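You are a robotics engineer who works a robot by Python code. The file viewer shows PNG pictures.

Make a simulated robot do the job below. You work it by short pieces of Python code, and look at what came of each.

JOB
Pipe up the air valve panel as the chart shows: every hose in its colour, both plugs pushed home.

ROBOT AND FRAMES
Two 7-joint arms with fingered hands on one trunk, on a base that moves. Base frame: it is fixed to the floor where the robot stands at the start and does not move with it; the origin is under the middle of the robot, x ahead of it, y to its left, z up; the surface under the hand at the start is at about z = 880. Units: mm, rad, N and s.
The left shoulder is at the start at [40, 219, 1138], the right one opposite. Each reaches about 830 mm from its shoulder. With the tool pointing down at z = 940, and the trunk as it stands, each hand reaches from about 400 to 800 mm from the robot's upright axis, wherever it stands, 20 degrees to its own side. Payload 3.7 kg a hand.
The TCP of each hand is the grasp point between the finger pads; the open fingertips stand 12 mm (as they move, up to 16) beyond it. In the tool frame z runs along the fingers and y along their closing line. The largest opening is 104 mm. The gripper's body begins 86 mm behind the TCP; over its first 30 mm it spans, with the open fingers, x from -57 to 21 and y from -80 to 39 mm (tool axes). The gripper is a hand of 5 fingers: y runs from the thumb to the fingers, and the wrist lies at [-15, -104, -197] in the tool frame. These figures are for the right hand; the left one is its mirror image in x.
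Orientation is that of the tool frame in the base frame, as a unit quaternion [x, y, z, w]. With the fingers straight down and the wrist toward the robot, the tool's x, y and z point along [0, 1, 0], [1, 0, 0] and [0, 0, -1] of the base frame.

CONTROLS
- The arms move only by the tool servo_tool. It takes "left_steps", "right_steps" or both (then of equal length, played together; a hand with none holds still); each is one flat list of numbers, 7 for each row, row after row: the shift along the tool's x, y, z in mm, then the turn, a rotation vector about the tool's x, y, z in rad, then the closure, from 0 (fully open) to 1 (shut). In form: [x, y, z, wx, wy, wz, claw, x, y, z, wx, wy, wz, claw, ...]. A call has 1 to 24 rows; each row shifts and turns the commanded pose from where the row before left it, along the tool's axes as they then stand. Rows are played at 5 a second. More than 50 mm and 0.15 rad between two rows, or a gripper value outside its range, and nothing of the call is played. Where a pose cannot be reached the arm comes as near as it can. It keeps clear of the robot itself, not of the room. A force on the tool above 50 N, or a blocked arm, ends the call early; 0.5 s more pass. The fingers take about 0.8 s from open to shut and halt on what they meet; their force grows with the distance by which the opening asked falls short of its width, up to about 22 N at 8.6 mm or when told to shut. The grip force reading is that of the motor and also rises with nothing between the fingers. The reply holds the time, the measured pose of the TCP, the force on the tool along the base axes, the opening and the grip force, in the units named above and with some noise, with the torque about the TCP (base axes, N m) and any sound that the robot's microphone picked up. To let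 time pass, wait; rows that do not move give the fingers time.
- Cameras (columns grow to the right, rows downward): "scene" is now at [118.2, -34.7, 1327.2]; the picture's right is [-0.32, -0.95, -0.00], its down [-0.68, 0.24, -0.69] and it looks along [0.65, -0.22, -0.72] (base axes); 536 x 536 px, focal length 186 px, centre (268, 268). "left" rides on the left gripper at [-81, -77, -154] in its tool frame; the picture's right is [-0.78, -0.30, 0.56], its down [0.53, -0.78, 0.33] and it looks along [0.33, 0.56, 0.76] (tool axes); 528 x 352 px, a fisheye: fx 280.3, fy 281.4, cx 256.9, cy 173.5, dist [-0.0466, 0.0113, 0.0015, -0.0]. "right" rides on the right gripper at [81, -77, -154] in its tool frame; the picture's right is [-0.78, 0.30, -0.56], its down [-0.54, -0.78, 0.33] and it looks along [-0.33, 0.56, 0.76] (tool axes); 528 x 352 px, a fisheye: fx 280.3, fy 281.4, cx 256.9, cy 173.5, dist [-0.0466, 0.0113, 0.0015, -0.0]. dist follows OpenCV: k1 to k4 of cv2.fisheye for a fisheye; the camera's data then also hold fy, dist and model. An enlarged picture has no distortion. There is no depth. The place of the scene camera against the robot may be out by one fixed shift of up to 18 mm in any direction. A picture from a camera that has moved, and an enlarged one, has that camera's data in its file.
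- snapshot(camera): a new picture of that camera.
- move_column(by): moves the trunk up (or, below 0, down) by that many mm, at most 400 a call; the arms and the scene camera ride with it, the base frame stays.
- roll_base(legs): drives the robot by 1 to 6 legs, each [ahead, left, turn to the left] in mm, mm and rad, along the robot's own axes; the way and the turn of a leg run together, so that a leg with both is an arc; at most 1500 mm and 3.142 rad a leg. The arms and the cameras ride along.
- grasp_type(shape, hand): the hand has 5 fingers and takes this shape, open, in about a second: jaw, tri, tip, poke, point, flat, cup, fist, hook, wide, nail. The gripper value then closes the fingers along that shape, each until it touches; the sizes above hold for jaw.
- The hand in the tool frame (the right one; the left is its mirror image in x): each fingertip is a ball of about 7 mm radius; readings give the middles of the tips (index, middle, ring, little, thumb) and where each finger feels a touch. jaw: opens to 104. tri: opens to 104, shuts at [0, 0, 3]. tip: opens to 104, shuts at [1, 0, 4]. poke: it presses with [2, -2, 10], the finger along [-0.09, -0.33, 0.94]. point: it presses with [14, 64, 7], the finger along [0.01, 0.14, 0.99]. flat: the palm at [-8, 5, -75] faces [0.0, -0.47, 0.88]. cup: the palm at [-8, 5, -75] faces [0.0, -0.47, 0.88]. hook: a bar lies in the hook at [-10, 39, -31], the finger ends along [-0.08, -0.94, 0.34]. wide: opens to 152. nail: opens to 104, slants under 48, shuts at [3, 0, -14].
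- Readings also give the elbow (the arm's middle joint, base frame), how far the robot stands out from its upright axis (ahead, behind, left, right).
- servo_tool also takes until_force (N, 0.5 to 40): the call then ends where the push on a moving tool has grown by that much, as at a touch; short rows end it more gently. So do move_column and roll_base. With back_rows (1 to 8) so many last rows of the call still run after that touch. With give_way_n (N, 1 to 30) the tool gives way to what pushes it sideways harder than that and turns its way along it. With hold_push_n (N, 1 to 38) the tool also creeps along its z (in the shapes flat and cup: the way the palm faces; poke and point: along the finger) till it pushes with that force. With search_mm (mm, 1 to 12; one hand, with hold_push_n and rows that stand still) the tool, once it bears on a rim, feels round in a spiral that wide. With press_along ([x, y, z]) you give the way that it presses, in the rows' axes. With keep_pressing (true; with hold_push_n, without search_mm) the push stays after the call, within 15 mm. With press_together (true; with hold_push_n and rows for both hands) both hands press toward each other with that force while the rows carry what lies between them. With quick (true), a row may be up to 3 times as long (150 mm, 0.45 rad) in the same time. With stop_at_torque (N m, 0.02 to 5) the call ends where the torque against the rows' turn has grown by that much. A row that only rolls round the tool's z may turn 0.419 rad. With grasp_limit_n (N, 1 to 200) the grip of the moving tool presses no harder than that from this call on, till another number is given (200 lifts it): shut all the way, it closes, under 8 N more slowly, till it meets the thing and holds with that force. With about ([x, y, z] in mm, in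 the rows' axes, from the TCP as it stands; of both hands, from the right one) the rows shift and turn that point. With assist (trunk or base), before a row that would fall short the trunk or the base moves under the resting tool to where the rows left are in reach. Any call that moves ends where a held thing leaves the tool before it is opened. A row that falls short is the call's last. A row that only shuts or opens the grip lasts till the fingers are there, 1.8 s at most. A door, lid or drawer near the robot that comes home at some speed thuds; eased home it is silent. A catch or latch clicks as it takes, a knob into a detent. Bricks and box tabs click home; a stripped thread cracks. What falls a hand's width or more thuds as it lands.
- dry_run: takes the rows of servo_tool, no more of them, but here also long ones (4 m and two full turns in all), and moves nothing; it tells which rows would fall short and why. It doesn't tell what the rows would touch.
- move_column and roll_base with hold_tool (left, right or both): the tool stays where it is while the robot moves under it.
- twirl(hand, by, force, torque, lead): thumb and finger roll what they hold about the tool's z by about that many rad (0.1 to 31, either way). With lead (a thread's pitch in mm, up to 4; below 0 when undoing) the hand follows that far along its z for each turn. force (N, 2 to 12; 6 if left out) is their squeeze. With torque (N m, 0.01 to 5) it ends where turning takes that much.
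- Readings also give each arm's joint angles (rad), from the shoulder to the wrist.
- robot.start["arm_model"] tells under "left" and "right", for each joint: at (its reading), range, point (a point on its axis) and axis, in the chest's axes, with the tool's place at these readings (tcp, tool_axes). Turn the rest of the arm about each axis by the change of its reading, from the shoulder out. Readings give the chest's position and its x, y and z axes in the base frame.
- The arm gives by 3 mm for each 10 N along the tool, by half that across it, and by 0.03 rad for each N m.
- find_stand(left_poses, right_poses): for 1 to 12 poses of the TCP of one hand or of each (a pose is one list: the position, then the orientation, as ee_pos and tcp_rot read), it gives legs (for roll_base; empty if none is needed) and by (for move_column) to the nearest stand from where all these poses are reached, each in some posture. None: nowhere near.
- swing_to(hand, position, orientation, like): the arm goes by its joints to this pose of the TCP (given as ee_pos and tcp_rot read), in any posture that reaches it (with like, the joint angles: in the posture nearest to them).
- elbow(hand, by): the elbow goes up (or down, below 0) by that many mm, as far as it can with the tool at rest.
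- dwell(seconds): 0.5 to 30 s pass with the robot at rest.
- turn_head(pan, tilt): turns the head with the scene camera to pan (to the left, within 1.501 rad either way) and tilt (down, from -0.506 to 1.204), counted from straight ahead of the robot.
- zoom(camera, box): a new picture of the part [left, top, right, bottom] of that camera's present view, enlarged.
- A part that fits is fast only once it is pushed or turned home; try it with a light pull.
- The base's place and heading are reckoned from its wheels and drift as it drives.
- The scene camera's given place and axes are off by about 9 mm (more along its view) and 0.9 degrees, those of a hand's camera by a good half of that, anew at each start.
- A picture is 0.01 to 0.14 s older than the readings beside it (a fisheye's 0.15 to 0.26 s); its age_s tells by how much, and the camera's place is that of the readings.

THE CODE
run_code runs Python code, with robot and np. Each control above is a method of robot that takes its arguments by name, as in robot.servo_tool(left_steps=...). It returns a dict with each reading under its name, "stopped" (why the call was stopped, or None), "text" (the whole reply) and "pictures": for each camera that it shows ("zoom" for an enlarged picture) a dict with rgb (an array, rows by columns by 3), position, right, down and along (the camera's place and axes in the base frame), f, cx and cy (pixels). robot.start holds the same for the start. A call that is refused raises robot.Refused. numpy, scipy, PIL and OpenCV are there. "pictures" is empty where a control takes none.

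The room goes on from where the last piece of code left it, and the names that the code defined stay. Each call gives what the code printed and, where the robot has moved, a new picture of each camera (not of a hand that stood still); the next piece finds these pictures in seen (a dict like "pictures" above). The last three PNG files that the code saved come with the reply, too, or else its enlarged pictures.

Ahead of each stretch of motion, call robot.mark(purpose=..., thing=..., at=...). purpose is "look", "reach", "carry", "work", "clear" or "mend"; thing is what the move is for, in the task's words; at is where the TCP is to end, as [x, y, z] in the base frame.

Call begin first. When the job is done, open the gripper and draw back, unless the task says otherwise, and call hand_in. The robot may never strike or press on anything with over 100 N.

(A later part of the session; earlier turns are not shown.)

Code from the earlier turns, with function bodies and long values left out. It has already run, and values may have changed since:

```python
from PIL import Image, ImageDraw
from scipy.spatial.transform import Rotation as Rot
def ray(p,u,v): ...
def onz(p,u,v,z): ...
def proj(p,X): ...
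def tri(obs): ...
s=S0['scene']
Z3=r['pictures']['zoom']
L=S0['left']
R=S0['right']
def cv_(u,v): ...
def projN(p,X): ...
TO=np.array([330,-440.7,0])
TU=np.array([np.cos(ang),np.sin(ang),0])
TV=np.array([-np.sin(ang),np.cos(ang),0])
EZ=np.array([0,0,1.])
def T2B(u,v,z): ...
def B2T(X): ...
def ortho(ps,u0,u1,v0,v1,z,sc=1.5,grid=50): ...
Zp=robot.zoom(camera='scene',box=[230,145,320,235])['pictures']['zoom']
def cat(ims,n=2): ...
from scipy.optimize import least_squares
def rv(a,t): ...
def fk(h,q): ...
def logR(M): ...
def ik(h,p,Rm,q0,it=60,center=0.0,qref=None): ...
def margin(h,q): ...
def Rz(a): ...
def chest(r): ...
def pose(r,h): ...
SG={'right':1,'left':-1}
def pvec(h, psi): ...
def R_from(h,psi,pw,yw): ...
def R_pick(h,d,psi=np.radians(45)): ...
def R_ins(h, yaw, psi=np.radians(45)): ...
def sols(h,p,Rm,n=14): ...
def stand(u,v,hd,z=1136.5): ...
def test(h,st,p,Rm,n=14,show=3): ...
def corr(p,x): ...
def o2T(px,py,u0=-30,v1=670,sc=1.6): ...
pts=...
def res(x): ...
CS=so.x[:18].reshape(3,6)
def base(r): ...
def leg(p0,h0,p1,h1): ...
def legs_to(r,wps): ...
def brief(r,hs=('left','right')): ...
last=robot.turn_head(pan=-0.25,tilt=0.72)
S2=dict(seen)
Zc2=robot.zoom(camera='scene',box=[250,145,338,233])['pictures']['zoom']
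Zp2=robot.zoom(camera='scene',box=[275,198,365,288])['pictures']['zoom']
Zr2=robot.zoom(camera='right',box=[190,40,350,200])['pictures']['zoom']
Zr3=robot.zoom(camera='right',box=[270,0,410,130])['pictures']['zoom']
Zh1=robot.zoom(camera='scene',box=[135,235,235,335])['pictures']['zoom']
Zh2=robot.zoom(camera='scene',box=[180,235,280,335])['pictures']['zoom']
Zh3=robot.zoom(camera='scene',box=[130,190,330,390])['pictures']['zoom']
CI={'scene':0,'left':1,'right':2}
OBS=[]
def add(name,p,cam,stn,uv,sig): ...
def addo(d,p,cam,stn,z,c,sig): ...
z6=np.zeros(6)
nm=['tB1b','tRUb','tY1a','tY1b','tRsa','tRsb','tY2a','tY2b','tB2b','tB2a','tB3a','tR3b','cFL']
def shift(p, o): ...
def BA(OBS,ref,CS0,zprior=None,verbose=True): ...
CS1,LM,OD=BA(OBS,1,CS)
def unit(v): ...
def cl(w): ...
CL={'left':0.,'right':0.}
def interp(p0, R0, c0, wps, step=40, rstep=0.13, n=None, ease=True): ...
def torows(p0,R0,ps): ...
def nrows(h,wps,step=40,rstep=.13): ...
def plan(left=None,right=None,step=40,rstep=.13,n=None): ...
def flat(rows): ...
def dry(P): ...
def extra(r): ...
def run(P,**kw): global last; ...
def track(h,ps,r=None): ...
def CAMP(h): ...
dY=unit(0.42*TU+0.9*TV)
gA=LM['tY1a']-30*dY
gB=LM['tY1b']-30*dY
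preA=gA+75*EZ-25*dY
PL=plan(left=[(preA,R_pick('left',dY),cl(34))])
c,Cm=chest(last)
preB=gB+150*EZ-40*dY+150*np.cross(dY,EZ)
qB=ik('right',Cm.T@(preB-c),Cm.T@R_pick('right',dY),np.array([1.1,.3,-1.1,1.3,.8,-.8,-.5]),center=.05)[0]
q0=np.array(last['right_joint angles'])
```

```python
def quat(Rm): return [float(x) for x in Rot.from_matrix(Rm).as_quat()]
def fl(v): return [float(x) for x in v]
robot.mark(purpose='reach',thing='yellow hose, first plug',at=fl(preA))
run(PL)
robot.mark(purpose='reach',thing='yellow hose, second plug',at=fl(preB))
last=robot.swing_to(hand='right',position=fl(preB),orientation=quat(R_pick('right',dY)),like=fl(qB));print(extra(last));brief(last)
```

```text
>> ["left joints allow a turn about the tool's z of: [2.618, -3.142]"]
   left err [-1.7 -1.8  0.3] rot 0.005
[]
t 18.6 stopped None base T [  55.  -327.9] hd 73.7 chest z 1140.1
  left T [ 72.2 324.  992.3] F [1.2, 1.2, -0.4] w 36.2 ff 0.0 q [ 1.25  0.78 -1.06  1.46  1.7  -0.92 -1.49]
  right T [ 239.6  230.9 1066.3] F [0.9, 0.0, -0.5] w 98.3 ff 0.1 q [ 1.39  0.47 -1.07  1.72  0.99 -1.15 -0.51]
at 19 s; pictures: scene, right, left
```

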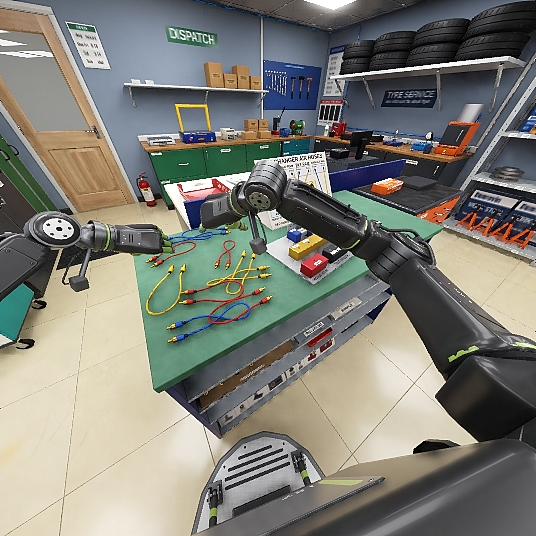

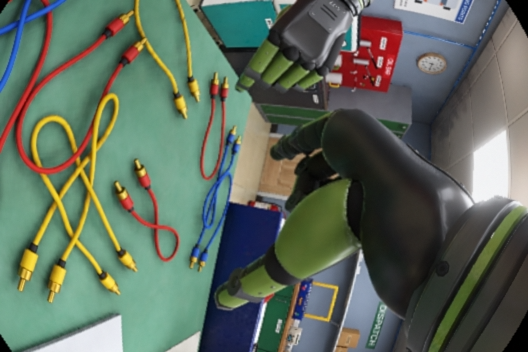

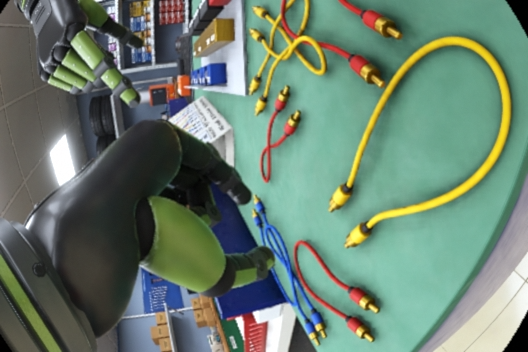

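```python
S3=dict(seen)
def crop(p,box,k=4,marks=None,ticks=10):
    l,t,r_,b=box;im=Image.fromarray(p['rgb']).crop(box).resize(((r_-l)*k,(b-t)*k),Image.LANCZOS);d=ImageDraw.Draw(im)
    for x in range(int(np.ceil(l/ticks))*ticks,r_,ticks):
        d.line([(x-l+.5)*k,0,(x-l+.5)*k,5],fill='white')
        if x%(2*ticks)==0:d.text(((x-l+.5)*k+2,6),str(x),fill='white')
    for y in range(int(np.ceil(t/ticks))*ticks,b,ticks):
        d.line([0,(y-t+.5)*k,5,(y-t+.5)*k],fill='white')
        if y%(2*ticks)==0:d.text((7,(y-t+.5)*k-5),str(y),fill='white')
    for n,X in (marks or {}).items():
        u,v=proj(p,X);x=(u-l+.5)*k;y=(v-t+.5)*k
        d.ellipse([x-2,y-2,x+2,y+2],fill='magenta');d.text((x+4,y-4),n,fill='magenta')
    return im
crop(corr(S3['left'],CS1[1]),(220,0,440,352),3,{n:X for n,X in LM.items() if n[0] in'tc'}).save('a.png')
crop(corr(S3['right'],CS1[2]),(0,0,260,352),3,{n:X for n,X in LM.items() if n[0] in'tc'}).save('b.png')
```

```text
at 19 s; pictures: a.png, b.png
```

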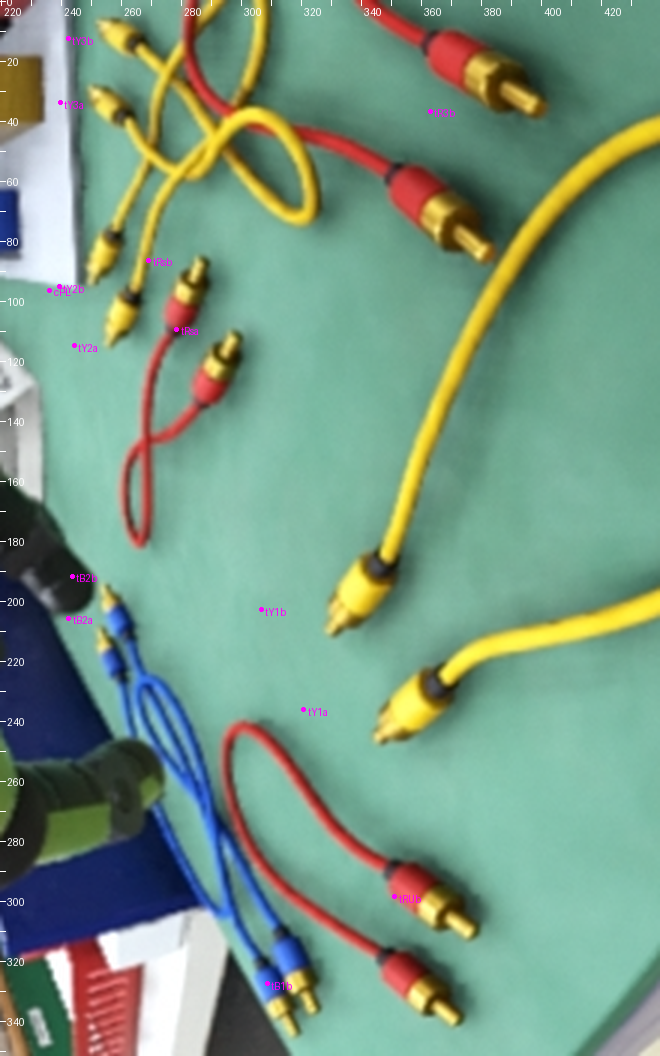

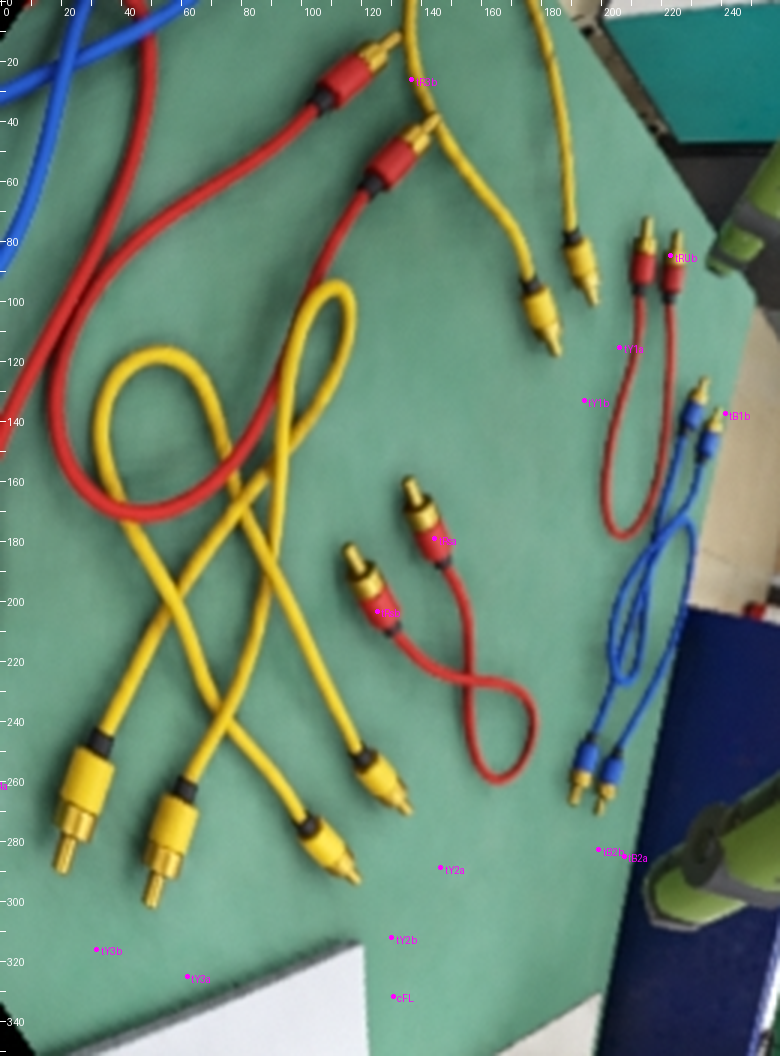

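```python
def addc(d,p,cam,stn,box,k,sig):
    for n,(x,y) in d.items(): add(n,p,cam,stn,(box[0]+x/k-.5,box[1]+y/k-.5),sig)
addc(dict(tR3b=(541,109),tR3a=(489,254),tY3b=(98,22),tY3a=(89,90),tY2b=(92,281),tY2a=(109,345),tRsb=(202,259),tRsa=(236,333),tY1b=(330,631),tY1a=(378,739),tB2b=(106,585),tB2a=(101,629),tRUb=(473,933),tRUa=(459,1020),tB1b=(314,1012),cFL=(81,284)),S3['left'],'left',1,(220,0),3,.7)
addc(dict(tR3b=(399,37),tR3a=(437,117),tY1b=(557,354),tY1a=(596,304),tRUb=(648,218),tRUa=(677,231),tB1b=(705,378),tRsa=(409,479),tRsb=(350,546),tY3b=(62,871),tY3a=(151,905),tY2b=(357,882),tY2a=(409,812),tB2b=(573,804),tB2a=(599,813),cFL=(362,941)),S3['right'],'right',1,(0,0),3,.7)
CS1,LM,OD=BA(OBS,1,CS)
for n,X in LM.items(): print(n,B2T(X))
def resid(OBS,CSx,LM,OD):
    g={}
    for n,p,c,st,uv,sg in OBS:
        e=proj(shift(corr(p,CSx[c]),OD[st]),LM[n])-uv
        g.setdefault((c,st,tuple(np.round(p['position'])),round(p['f'])),[]).append(e)
    for k,e in g.items(): print(k[0],k[1],k[3],len(e),'mean',np.mean(e,0),'rms %.2f'%np.sqrt(np.mean(np.square(e))))
resid(OBS,CS1,LM,OD)
```

```text
rms 0.9345454494838785 ztip 887.5231836135665 zhole 925.8442188363923
[[-6.7323 16.691   0.8249 -0.0016  0.0229  0.0071]
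 [ 6.5066  0.4086  4.1274 -0.0082  0.0022  0.0115]
 [-2.9499  8.0888 -3.4179 -0.0077 -0.0007  0.0006]]
[[-1.3645  6.536   0.0208]
 [ 0.     -0.     -0.    ]]
A1 [628.9 128.2 925.1]
A2 [760.3 147.7 925.8]
AIR [498.6 107.7 926.5]
B1 [665.1 133.6 925.8]
IN [500.9 191.6 926.4]
M1 [555.5 199.5 926.5]
M2 [692.8 221.1 925.3]
M3 [801.4 239.7 925.8]
P1 [591.7 123.  925.7]
P2 [725.3 143.4 925.8]
PULL1 [639.5 298.7 926.2]
PULL2 [771.9 318.6 925.1]
PULL3 [900.2 338.7 925.8]
PUSH1 [562.9 288.  926.3]
PUSH2 [695.2 307.5 926.4]
PUSH3 [829.1 327.9 924.7]
cFL [409.7 315.3 884.3]
tB1b [ 66.5 543.6 887.7]
tB2a [365.2 531.9 887.3]
tB2b [355.4 491.8 887.4]
tB3a [ 18.9 131.1 887.4]
tR3a [ 77.7 232.9 888.1]
tR3b [ 64.8 195.9 888.4]
tR4a [309.6 120.2 887.3]
tR4b [311.8  79.  887.4]
tRUa [  3.6 450.9 887.4]
tRUb [ 17.4 413.9 887.4]
tRsa [208.2 290.1 886.9]
tRsb [240.1 267.2 886.9]
tY1a [ 86.  388.6 887.3]
tY1b [122.6 369.6 887.2]
tY2a [346.6 334.5 887.7]
tY2b [376.8 305.5 887.6]
tY3a [375.3 196.3 888.1]
tY3b [360.9 159.4 888.1]
0 0 186 17 mean [0.5 0.2] rms 0.48
1 0 280 11 mean [-0.6  0.3] rms 0.68
2 0 280 13 mean [ 0.  -0.8] rms 0.84
0 1 186 17 mean [-0.3  0. ] rms 0.34
1 1 280 12 mean [ 0.4 -0.2] rms 0.73
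2 1 280 1 mean [ 1.6 -0.5] rms 1.18
0 0 1106 13 mean [ 0.3 -0. ] rms 0.54
2 0 728 6 mean [-1.3 -3. ] rms 2.69
0 1 1106 14 mean [-0.4 -0.2] rms 0.56
2 1 812 7 mean [0.3 2.9] rms 2.16
1 1 280 16 mean [0.2 0. ] rms 0.63
2 1 280 16 mean [0.1 0.2] rms 0.52
at 19 s; pictures: none, as the robot has not moved
```

```python
def C(p,cam): return corr(p,CS1[CI[cam]])
def zoomat(cam,X,half=None,mm=50):
    p=C(robot.snapshot(camera=cam)['pictures'][cam],cam) if cam not in CUR else C(CUR[cam],cam)
    u,v=proj(p,X);h,w=p['rgb'].shape[:2]
    if half is None:
        dd=np.array(X)-p['position'];half=max(22 if cam=='scene' else 25,p['f']*mm/np.linalg.norm(dd)/(1 if cam!='scene' else max(.4,unit(dd)@p['along'])**1.5))
    l=int(np.clip(u-half,0,w-2*half));t=int(np.clip(v-half,0,h-2*half))
    z=robot.zoom(camera=cam,box=[l,t,int(l+2*half),int(t+2*half)])['pictures']['zoom']
    return z
CUR={}
def refresh():
    for c in('scene','left','right'): CUR[c]=robot.snapshot(camera=c)['pictures'][c]
refresh()
a=zoomat('scene',T2B(285,100,887));b=zoomat('scene',T2B(95,360,887));c_=zoomat('left',T2B(95,360,887));d_=zoomat('right',T2B(95,360,887))
cat([ortho([C(a,'scene')],250,330,60,140,887.5,sc=6.5,grid=10),ortho([C(b,'scene')],50,130,315,395,887.5,sc=6.5,grid=10),ortho([C(c_,'left')],50,130,315,395,887.5,sc=6.5,grid=10),ortho([C(d_,'right')],50,130,315,395,887.5,sc=6.5,grid=10)]).save('a.png')
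```

```text
at 19 s; pictures: a.png
```

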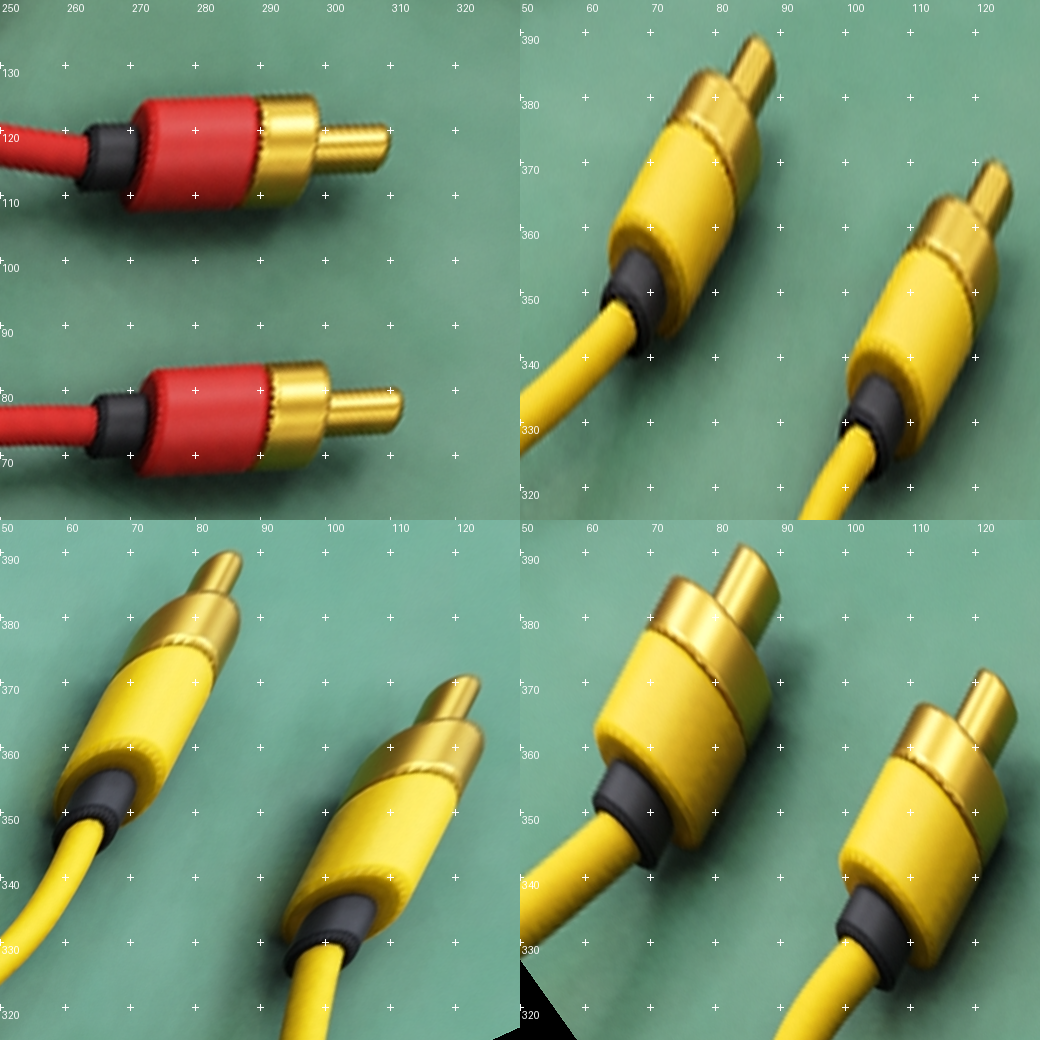

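```python
print(last['left_fingertips'])
TIPC=np.array([0,0,3.])
def tcp_for(X,Rm,off=TIPC): return np.array(X)-Rm@off
dA=unit(.445*TU+.895*TV);GA=T2B(86,388.7,887)-30*dA;RA=R_pick('left',dA)
robot.mark(purpose='reach',thing='yellow hose, first plug',at=fl(tcp_for(GA,RA)))
run(plan(left=[(tcp_for(GA,RA)+25*EZ-5*dA,RA,cl(30)),(tcp_for(GA,RA)+10*EZ,RA,cl(30))],step=30))
brief(last,['left'])
run(plan(left=[(tcp_for(GA,RA)-2*EZ,RA,cl(30))],step=2),until_force=2.5)
brief(last,['left']);print(last['left_fingertips'])
refresh()
cat([zoomat('scene',GA),zoomat('left',GA),zoomat('right',GA)]).save('a.png')
```

```text
[[-0.6, 24.8, 4.3], [9.0, -3.5, -47.1], [25.3, -7.1, -54.8], [35.6, -8.3, -60.1], [-0.4, -24.9, 3.4]]
  >> ["left joints allow a turn about the tool's z of: [2.967, -0.698]"]
   left err [ 2.  -0.9 -0.7] rot 0.002
t 20.3 stopped None base T [  55.  -327.9] hd 73.7 chest z 1140.1
  left T [ 73.8 359.4 898.4] F [0.4, -0.2, 1.0] w 32.6 ff 0.1 q [ 1.11  0.65 -1.02  1.18  1.77 -0.88 -1.82]
  >> ["left joints allow a turn about the tool's z of: [3.142, -0.698]", "stopped in row 6 (left hand): the force on the tool changed by as much as was asked; the commanded pose now lies on the row's line, as far along as the tool got"]
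   left err [-1.2  0.3  2.9] rot 0.002
t 22.2 stopped stopped in row 6 (left hand): the force on the tool changed by as much as was asked; the commanded pose now lies on the row's line, as far along as the tool got base T [  55.  -327.9] hd 73.7 chest z 1140.1
  left T [ 70.4 359.9 890. ] F [0.5, 0.0, 1.1] w 29.1 ff 6.5 q [ 1.09  0.65 -1.01  1.17  1.77 -0.88 -1.84]
[[-0.6, 15.3, 1.8], [8.3, -3.5, -50.1], [24.9, -7.2, -58.1], [37.2, -8.1, -64.6], [-0.8, -14.3, 1.0]]
at 22 s; pictures: scene, left, a.png
```

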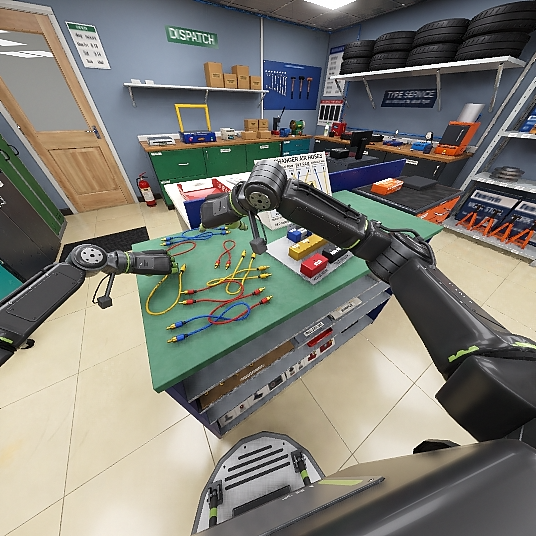

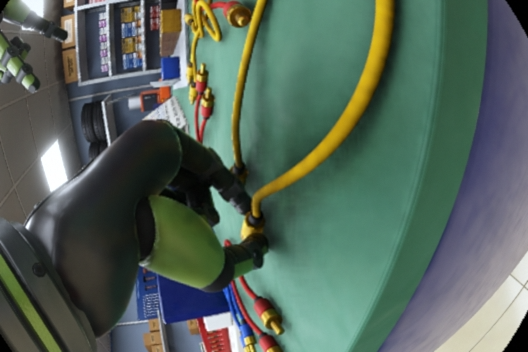

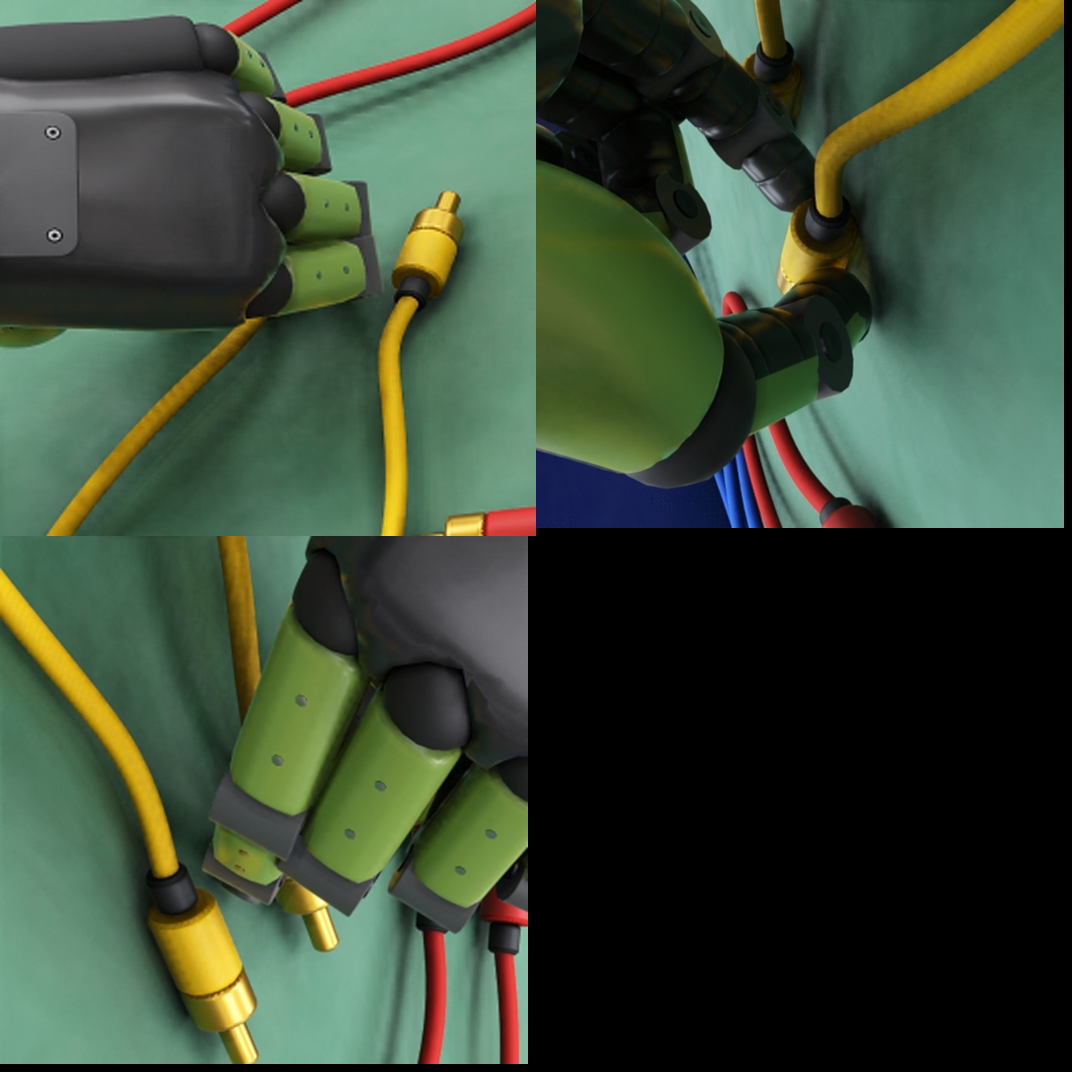

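```python
print(last['text'])
r=robot.snapshot(camera='left');print(r['text']);print(r.keys())
def plug_overlay(p,tip,d,col=(255,0,255),img=None):
    im=img or Image.fromarray(p['rgb']).copy();dr=ImageDraw.Draw(im)
    d=unit(d);a=unit(np.cross(d,[.3,.2,1.]));b=np.cross(d,a);th=np.linspace(0,2*np.pi,25)
    for s_,rad in((0,2.5),(12,7),(21,7),(39,7),(47,4)):
        X=np.array(tip)-s_*d+rad*(np.cos(th)[:,None]*a+np.sin(th)[:,None]*b)
        dr.line([tuple(x) for x in projN(p,X)],fill=col)
    return im
zs=[(zoomat(c,GA,mm=40),c) for c in('left','right')]
ims=[]
pl,Rl=pose(last,'left')
for z,c in zs:
    im=plug_overlay(C(z,c),T2B(86,388.7,887),dA);dr=ImageDraw.Draw(im)
    for f in last['left_fingertips']:
        X=pl+Rl@np.array(f);u,v=proj(C(z,c),X);rr=7*z['f']/((X-z['position'])@z['along']);dr.ellipse([u-rr,v-rr,u+rr,v+rr],outline='cyan')
    ims.append(im)
cat(ims).save('a.png')
```

```text
t: 22.2
left_ee_pos: [476.1, -104.3, 890.0]
left_tcp_rot: [0.833, 0.4, 0.345, -0.165]
left_ft_force: [0.5, 0.0, 1.1]
left_torque: [0.01, 0.01, -0.01]
left_grip_width: 29.1
left_finger_force: 6.5
left_shape: tip
left_fingertips: [[-0.6, 15.3, 1.8], [8.3, -3.5, -50.1], [24.9, -7.2, -58.1], [37.2, -8.1, -64.6], [-0.8, -14.3, 1.0]]
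left_touch: [[-3.5, 14.7, 10.2], -, -, -, -]
left_joint angles: [1.094, 0.651, -1.011, 1.169, 1.77, -0.876, -1.841]
left_elbow: [95.0, -338.7, 1032.1]
right_ee_pos: [613.8, -266.6, 1066.2]
right_tcp_rot: [-0.41, 0.829, 0.168, 0.342]
right_ft_force: [-0.4, 0.8, 0.0]
right_torque: [-0.02, 0.01, -0.02]
right_grip_width: 98.3
right_finger_force: 0.0
right_shape: tip
right_fingertips: [[-0.3, 57.5, 2.2], [-9.4, -2.9, -46.7], [-25.5, -7.1, -57.2], [-37.5, -7.8, -60.7], [0.4, -60.1, 2.1]]
right_joint angles: [1.389, 0.466, -1.073, 1.723, 0.991, -1.145, -0.51]
right_elbow: [773.3, -655.4, 1098.7]
left joints allow a turn about the tool's z of: [3.142, -0.698]
trunk travel left (down, up): [-378.0, 94.0]
robot x, y, heading: [313.3, -772.8, 1.07]
stands out: [684.0, 357.0, 474.0, 419.0]
chest position: [309.9, -770.5, 1140.1]
chest axes: [[0.484, 0.875, -0.0029], [-0.875, 0.484, -0.0005], [0.0009, 0.0028, 1.0]]
head pan, tilt: [-0.251, 0.723]
stopped in row 6 (left hand): the force on the tool changed by as much as was asked; the commanded pose now lies on the row's line, as far along as the tool got
taken
dict_keys(['stopped', 'text', 'taken', 'pictures'])
at 22 s; pictures: a.png
```

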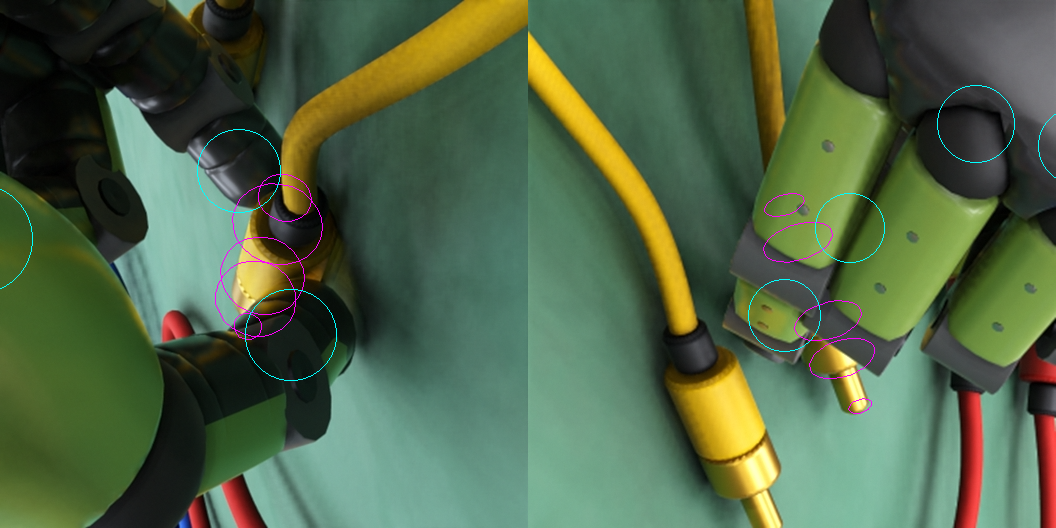

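```python
def hold(h,c,n=1,**kw):
    global last
    last=robot.servo_tool(**{h+'_steps':[0,0,0,0,0,0,c]*n},**kw);CL[h]=c
    if extra(last): print('  >>',[e for e in extra(last) if 'joints allow' not in e])
    return last
def fing(h): print(' ',h,'tips',last[h+'_fingertips'][0],last[h+'_fingertips'][4],'touch',last.get(h+'_touch'),'w',last[h+'_grip_width'],'ff',last[h+'_finger_force'],'F',last[h+'_ft_force'])
hold('left',1.0);fing('left')
pl,Rl=pose(last,'left')
latA=np.cross(EZ,dA)
robot.mark(purpose='carry',thing='yellow hose, first plug',at=fl(pl+60*EZ+95*latA-30*dA))
run(plan(left=[(pl+16*EZ,Rl,1.),(pl+60*EZ+95*latA-30*dA,Rl,1.)],step=30,n=[2,4]));fing('left');brief(last)
refresh();pl,Rl=pose(last,'left')
cat([zoomat('scene',pl),zoomat('left',pl,mm=40),zoomat('right',pl),zoomat('scene',T2B(110,345,887))]).save('a.png')
```

```text
>> []
  left tips [-1.3, 12.1, 3.3] [-0.2, -11.9, 1.3] touch [[-1.7, 6.7, 4.9], None, None, None, [-0.5, -6.5, 2.4]] w 17.1 ff 10.1 F [-0.5, -0.9, 1.9]
  >> ["left joints allow a turn about the tool's z of: [1.92, -0.873]"]
   left err [1.5 1.8 0.8] rot 0.000
  left tips [-1.3, 12.1, 3.3] [-0.1, -12.3, 1.5] touch [[-1.7, 7.9, 3.9], None, None, None, [-1.7, -5.7, 2.7]] w 16.2 ff 9.6 F [-0.1, 0.0, -0.1]
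t 25.1 stopped None base T [  55.  -327.9] hd 73.7 chest z 1141.5
  left T [-27.1 377.1 951.3] F [-0.1, 0.0, -0.1] w 16.2 ff 9.6 q [ 1.15  0.81 -0.91  1.13  1.89 -1.08 -1.95]
  right T [ 239.8  231.1 1066. ] F [0.0, 0.9, -0.3] w 98.3 ff 0.1 q [ 1.38  0.47 -1.07  1.73  0.99 -1.14 -0.51]
at 25 s; pictures: scene, left, a.png
```

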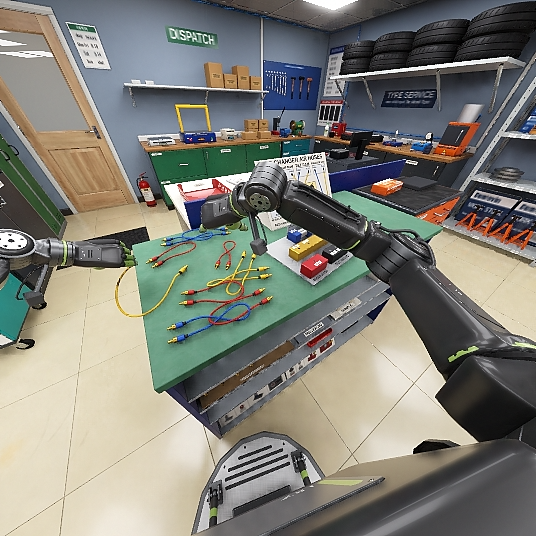

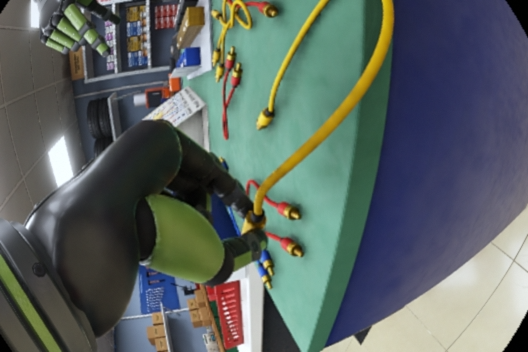

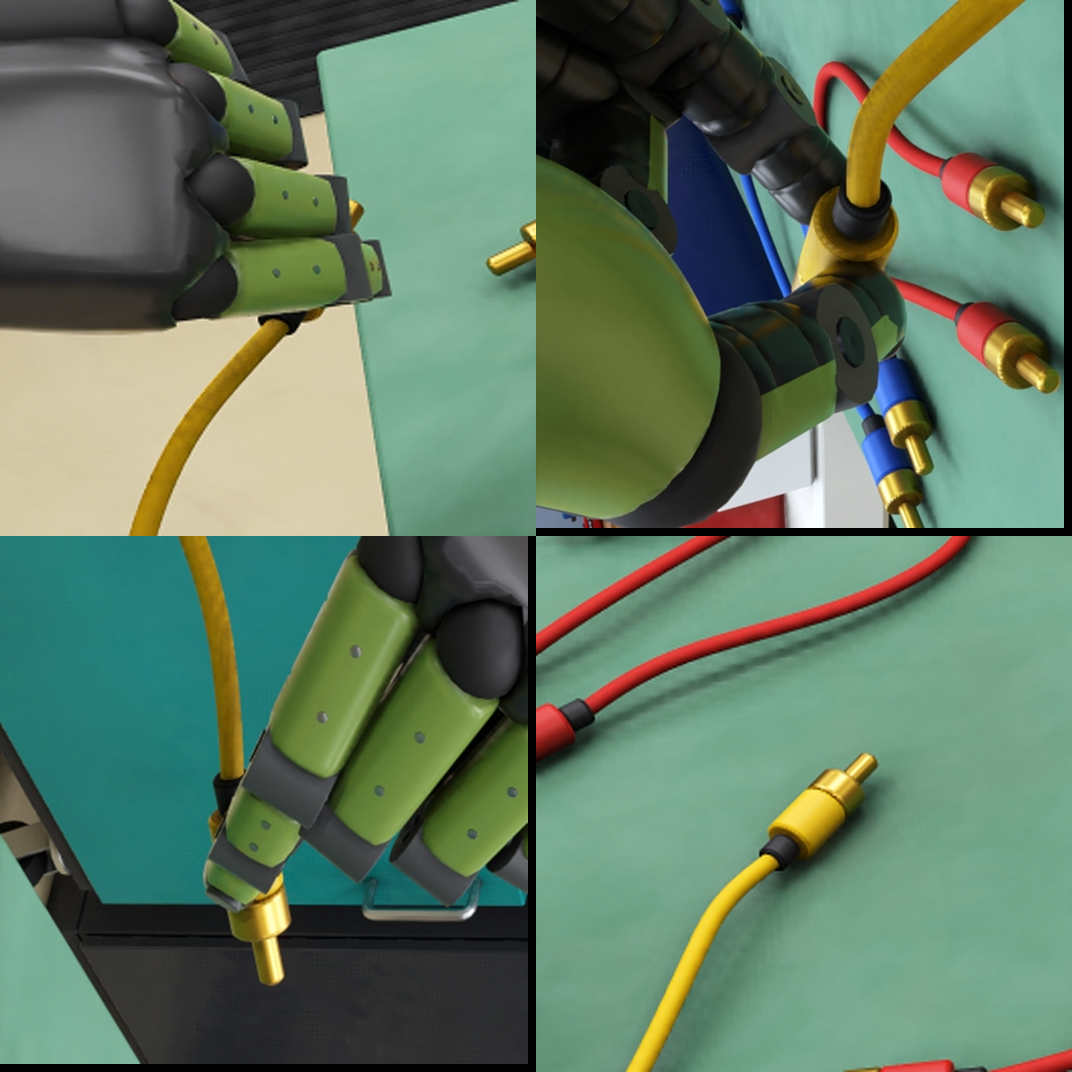

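```python
def tops(X,cams=('scene','left','right'),z=887,R_=40,name='a.png'):
    u,v,_=B2T(X);u0=round(u/10)*10-R_;v0=round(v/10)*10-R_;sc=260/R_
    cat([ortho([C(zoomat(c,X,mm=R_*1.3),c)],u0,u0+2*R_,v0,v0+2*R_,z,sc=sc,grid=10) for c in cams],n=min(2,len(cams))).save(name)
tops(T2B(105,345,887))
```

```text
at 25 s; pictures: a.png
```

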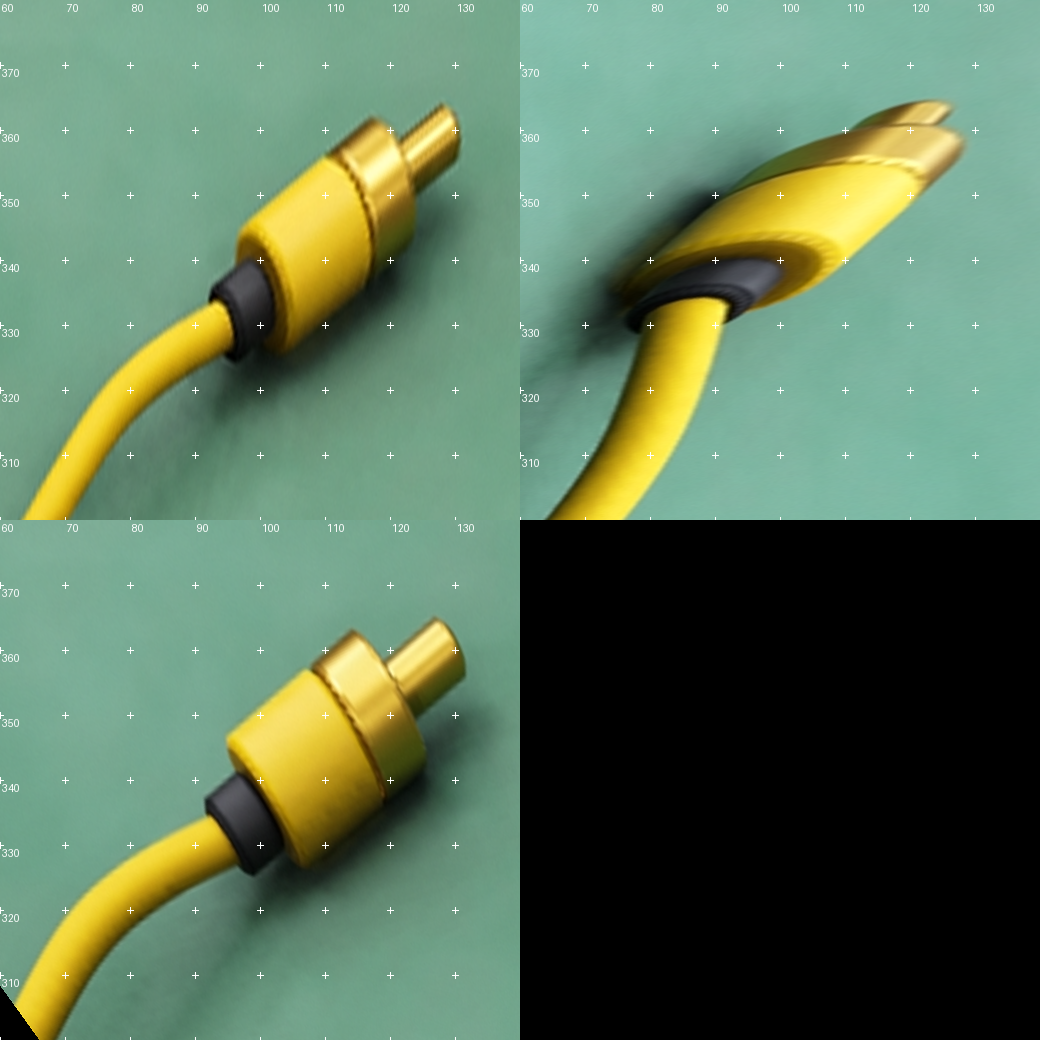

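```python
_old_extra=extra
def extra(r): return [e for e in _old_extra(r) if 'joints allow' not in e]
dB=unit(.764*TU+.645*TV);GB=T2B(129.5,360,887)-30*dB;RB=R_pick('right',dB);TB=tcp_for(GB,RB);TB[2]=890
PR=plan(right=[(TB+70*EZ-15*dB,RB,cl(40)),(TB+22*EZ-3*dB,RB,cl(31)),(TB+7*EZ,RB,cl(31))],step=35)
r=dry(PR);track('right',PR['right'])
if 'every row is in reach' in r['text']:
    robot.mark(purpose='reach',thing='yellow hose, second plug',at=fl(TB))
    run(PR);brief(last);fing('right')
    refresh();cat([zoomat('scene',GB),zoomat('left',GB),zoomat('right',GB,mm=40)]).save('a.png')
```

```text
DRY 9 rows: every row is in reach
right fingertips at the last pose, as now bent (base frame): [[479.0, -80.0, 896.0], [482.0, -147.0, 937.0], [488.0, -149.0, 955.0], [493.0, -147.0, 967.0], [534.0, -184.0, 896.0]]
  track right end [ 1.28 -0.23 -1.4   0.86  0.38 -0.97  0.08] min margin 0.17 maxerr 0.0
   right err [-1.6 -0.8  0. ] rot 0.004
t 27.5 stopped None base T [  55.  -327.9] hd 73.7 chest z 1138.8
  left T [-27.5 377.  951.7] F [-0.5, -0.2, 0.0] w 16.2 ff 9.8 q [ 1.16  0.81 -0.92  1.14  1.89 -1.09 -1.94]
  right T [103.6 338.1 897. ] F [-0.5, -0.1, -1.0] w 29.1 ff 0.1 q [ 1.36 -0.22 -1.55  0.87  0.49 -0.95  0.17]
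  right tips [0.3, 22.6, 3.4] [0.0, -24.1, 3.1] touch None w 29.1 ff 0.1 F [-0.5, -0.1, -1.0]
at 28 s; pictures: scene, right, a.png
```

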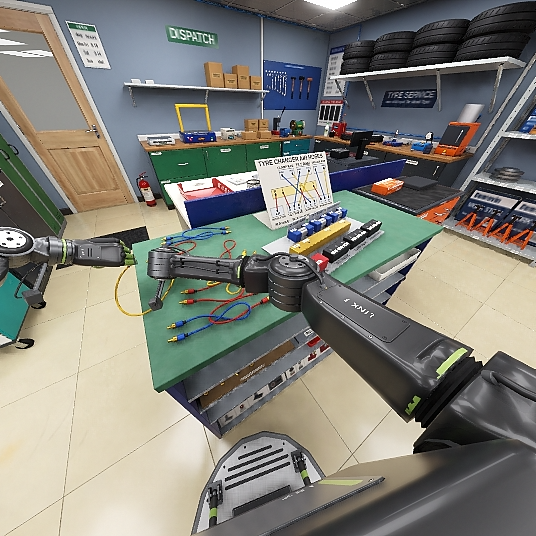

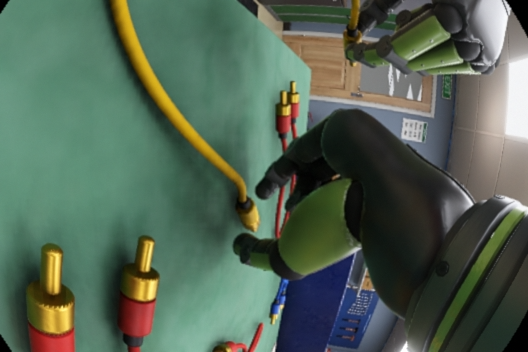

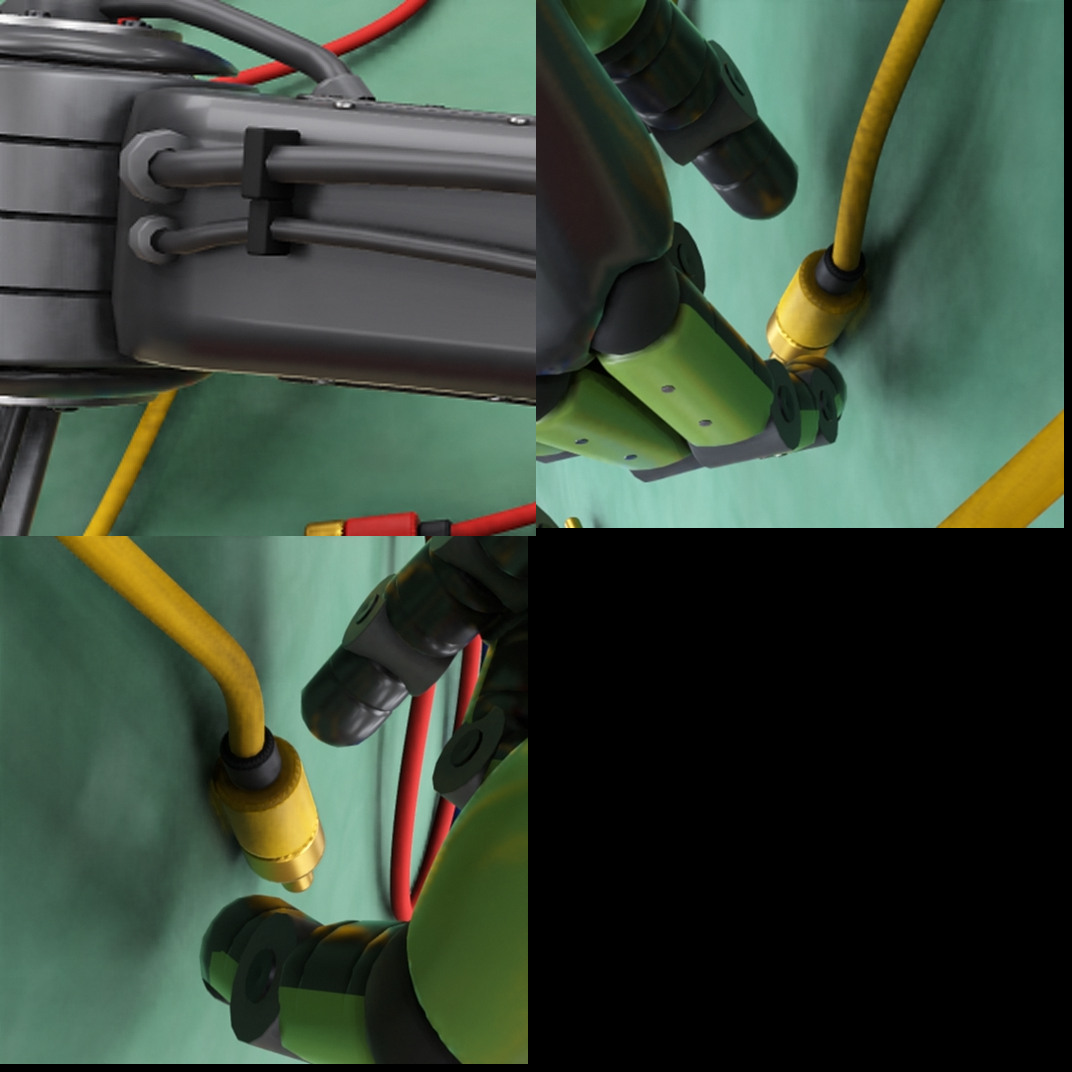

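```python
zr=zoomat('right',GB,mm=40);zl=zoomat('left',GB)
pr,Rr_=pose(last,'right');pl,Rl=pose(last,'left')
FIX=[] # observations of points with known place: (picture, cam, X, uv, sigma)
def addfix(p,cam,X,uv,sig): FIX.append(({k:v for k,v in p.items() if k!='rgb'},CI[cam],np.array(X,float),np.array(uv,float),sig))
for z,c,f,uv in((zr,'right',0,(343,167)),(zr,'right',4,(247,407)),(zl,'left',4,(226,184))):
    X=pr+Rr_@np.array(last['right_fingertips'][f]);print(c,proj(C(z,c),X),proj(z,X),uv,z['f']);addfix(z,c,X,uv,4)
TB[2]=890.3
run(plan(right=[(TB,RB,cl(30))],step=4),until_force=4);fing('right')
hold('right',1.0);fing('right');brief(last)
```

```text
right [355.6 142.5] [337.4 202.8] (343, 167) 1233.8
right [269.5 403. ] [246.7 476.6] (247, 407) 1233.8
left [205.4 170.7] [246.  191.7] (226, 184) 1504.8
   right err [0.  0.9 1. ] rot 0.005
  right tips [-0.3, 23.0, 3.9] [-0.5, -23.3, 3.2] touch [[3.3, 23.7, 13.3], None, None, None, [2.9, -25.4, 12.2]] w 28.0 ff 0.0 F [0.3, 0.1, 1.1]
  right tips [0.2, 12.8, 4.3] [0.0, -14.9, 3.0] touch [[2.6, 16.6, 13.1], None, None, None, None] w 9.4 ff 0.1 F [-1.1, 0.3, 3.2]
t 29.3 stopped None base T [  55.  -327.9] hd 73.7 chest z 1138.8
  left T [-27.4 377.1 951.5] F [-0.5, 0.3, -1.1] w 16.2 ff 9.6 q [ 1.16  0.81 -0.92  1.14  1.89 -1.09 -1.94]
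  right T [104.6 340.5 891.8] F [-1.1, 0.3, 3.2] w 9.4 ff 0.1 q [ 1.35 -0.23 -1.55  0.85  0.48 -0.93  0.16]
at 29 s; pictures: scene, right, 082_zoom.png, 083_zoom.png
```

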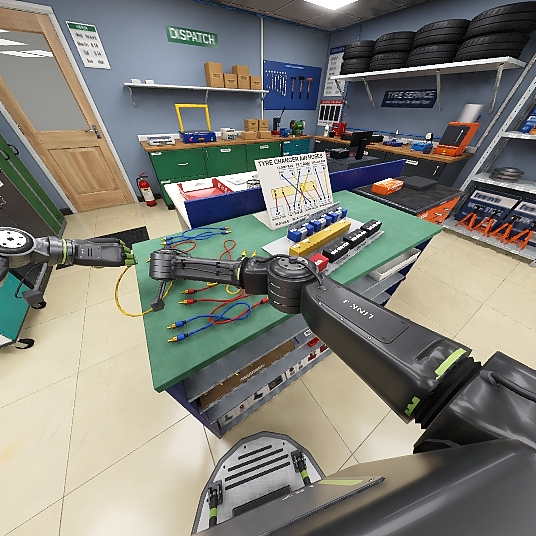

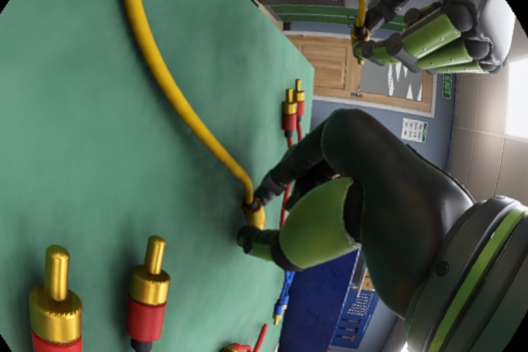

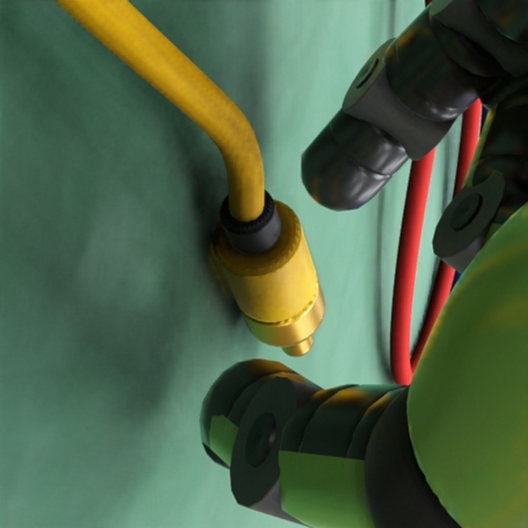

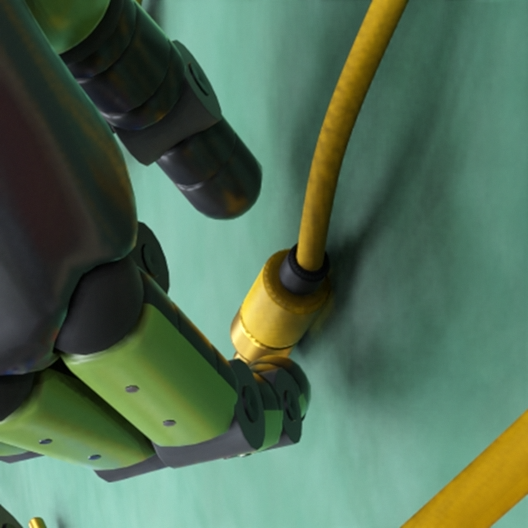

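```python
pr,Rr_=pose(last,'right')
run(plan(right=[(pr+0.3*EZ,RB,1.),(pr+.3*EZ,RB,1.)],n=[1,2]));fing('right');brief(last,['right'])
refresh();a=zoomat('right',GB,mm=40);b=zoomat('left',GB,mm=40);cat([a,b]).save('a.png')
```

```text
right err [ 0.1 -0.7 -0.5] rot 0.006
  right tips [1.3, 10.4, 5.1] [-0.1, -12.3, 3.2] touch [[0.9, 6.3, 6.2], None, None, None, [-0.1, -7.5, 2.7]] w 4.3 ff 21.8 F [-0.5, 1.3, 3.7]
t 30.5 stopped None base T [  55.  -327.9] hd 73.7 chest z 1138.8
  right T [104.9 339.9 891.6] F [-0.5, 1.3, 3.7] w 4.3 ff 21.8 q [ 1.35 -0.23 -1.55  0.85  0.47 -0.94  0.17]
at 30 s; pictures: scene, a.png
```

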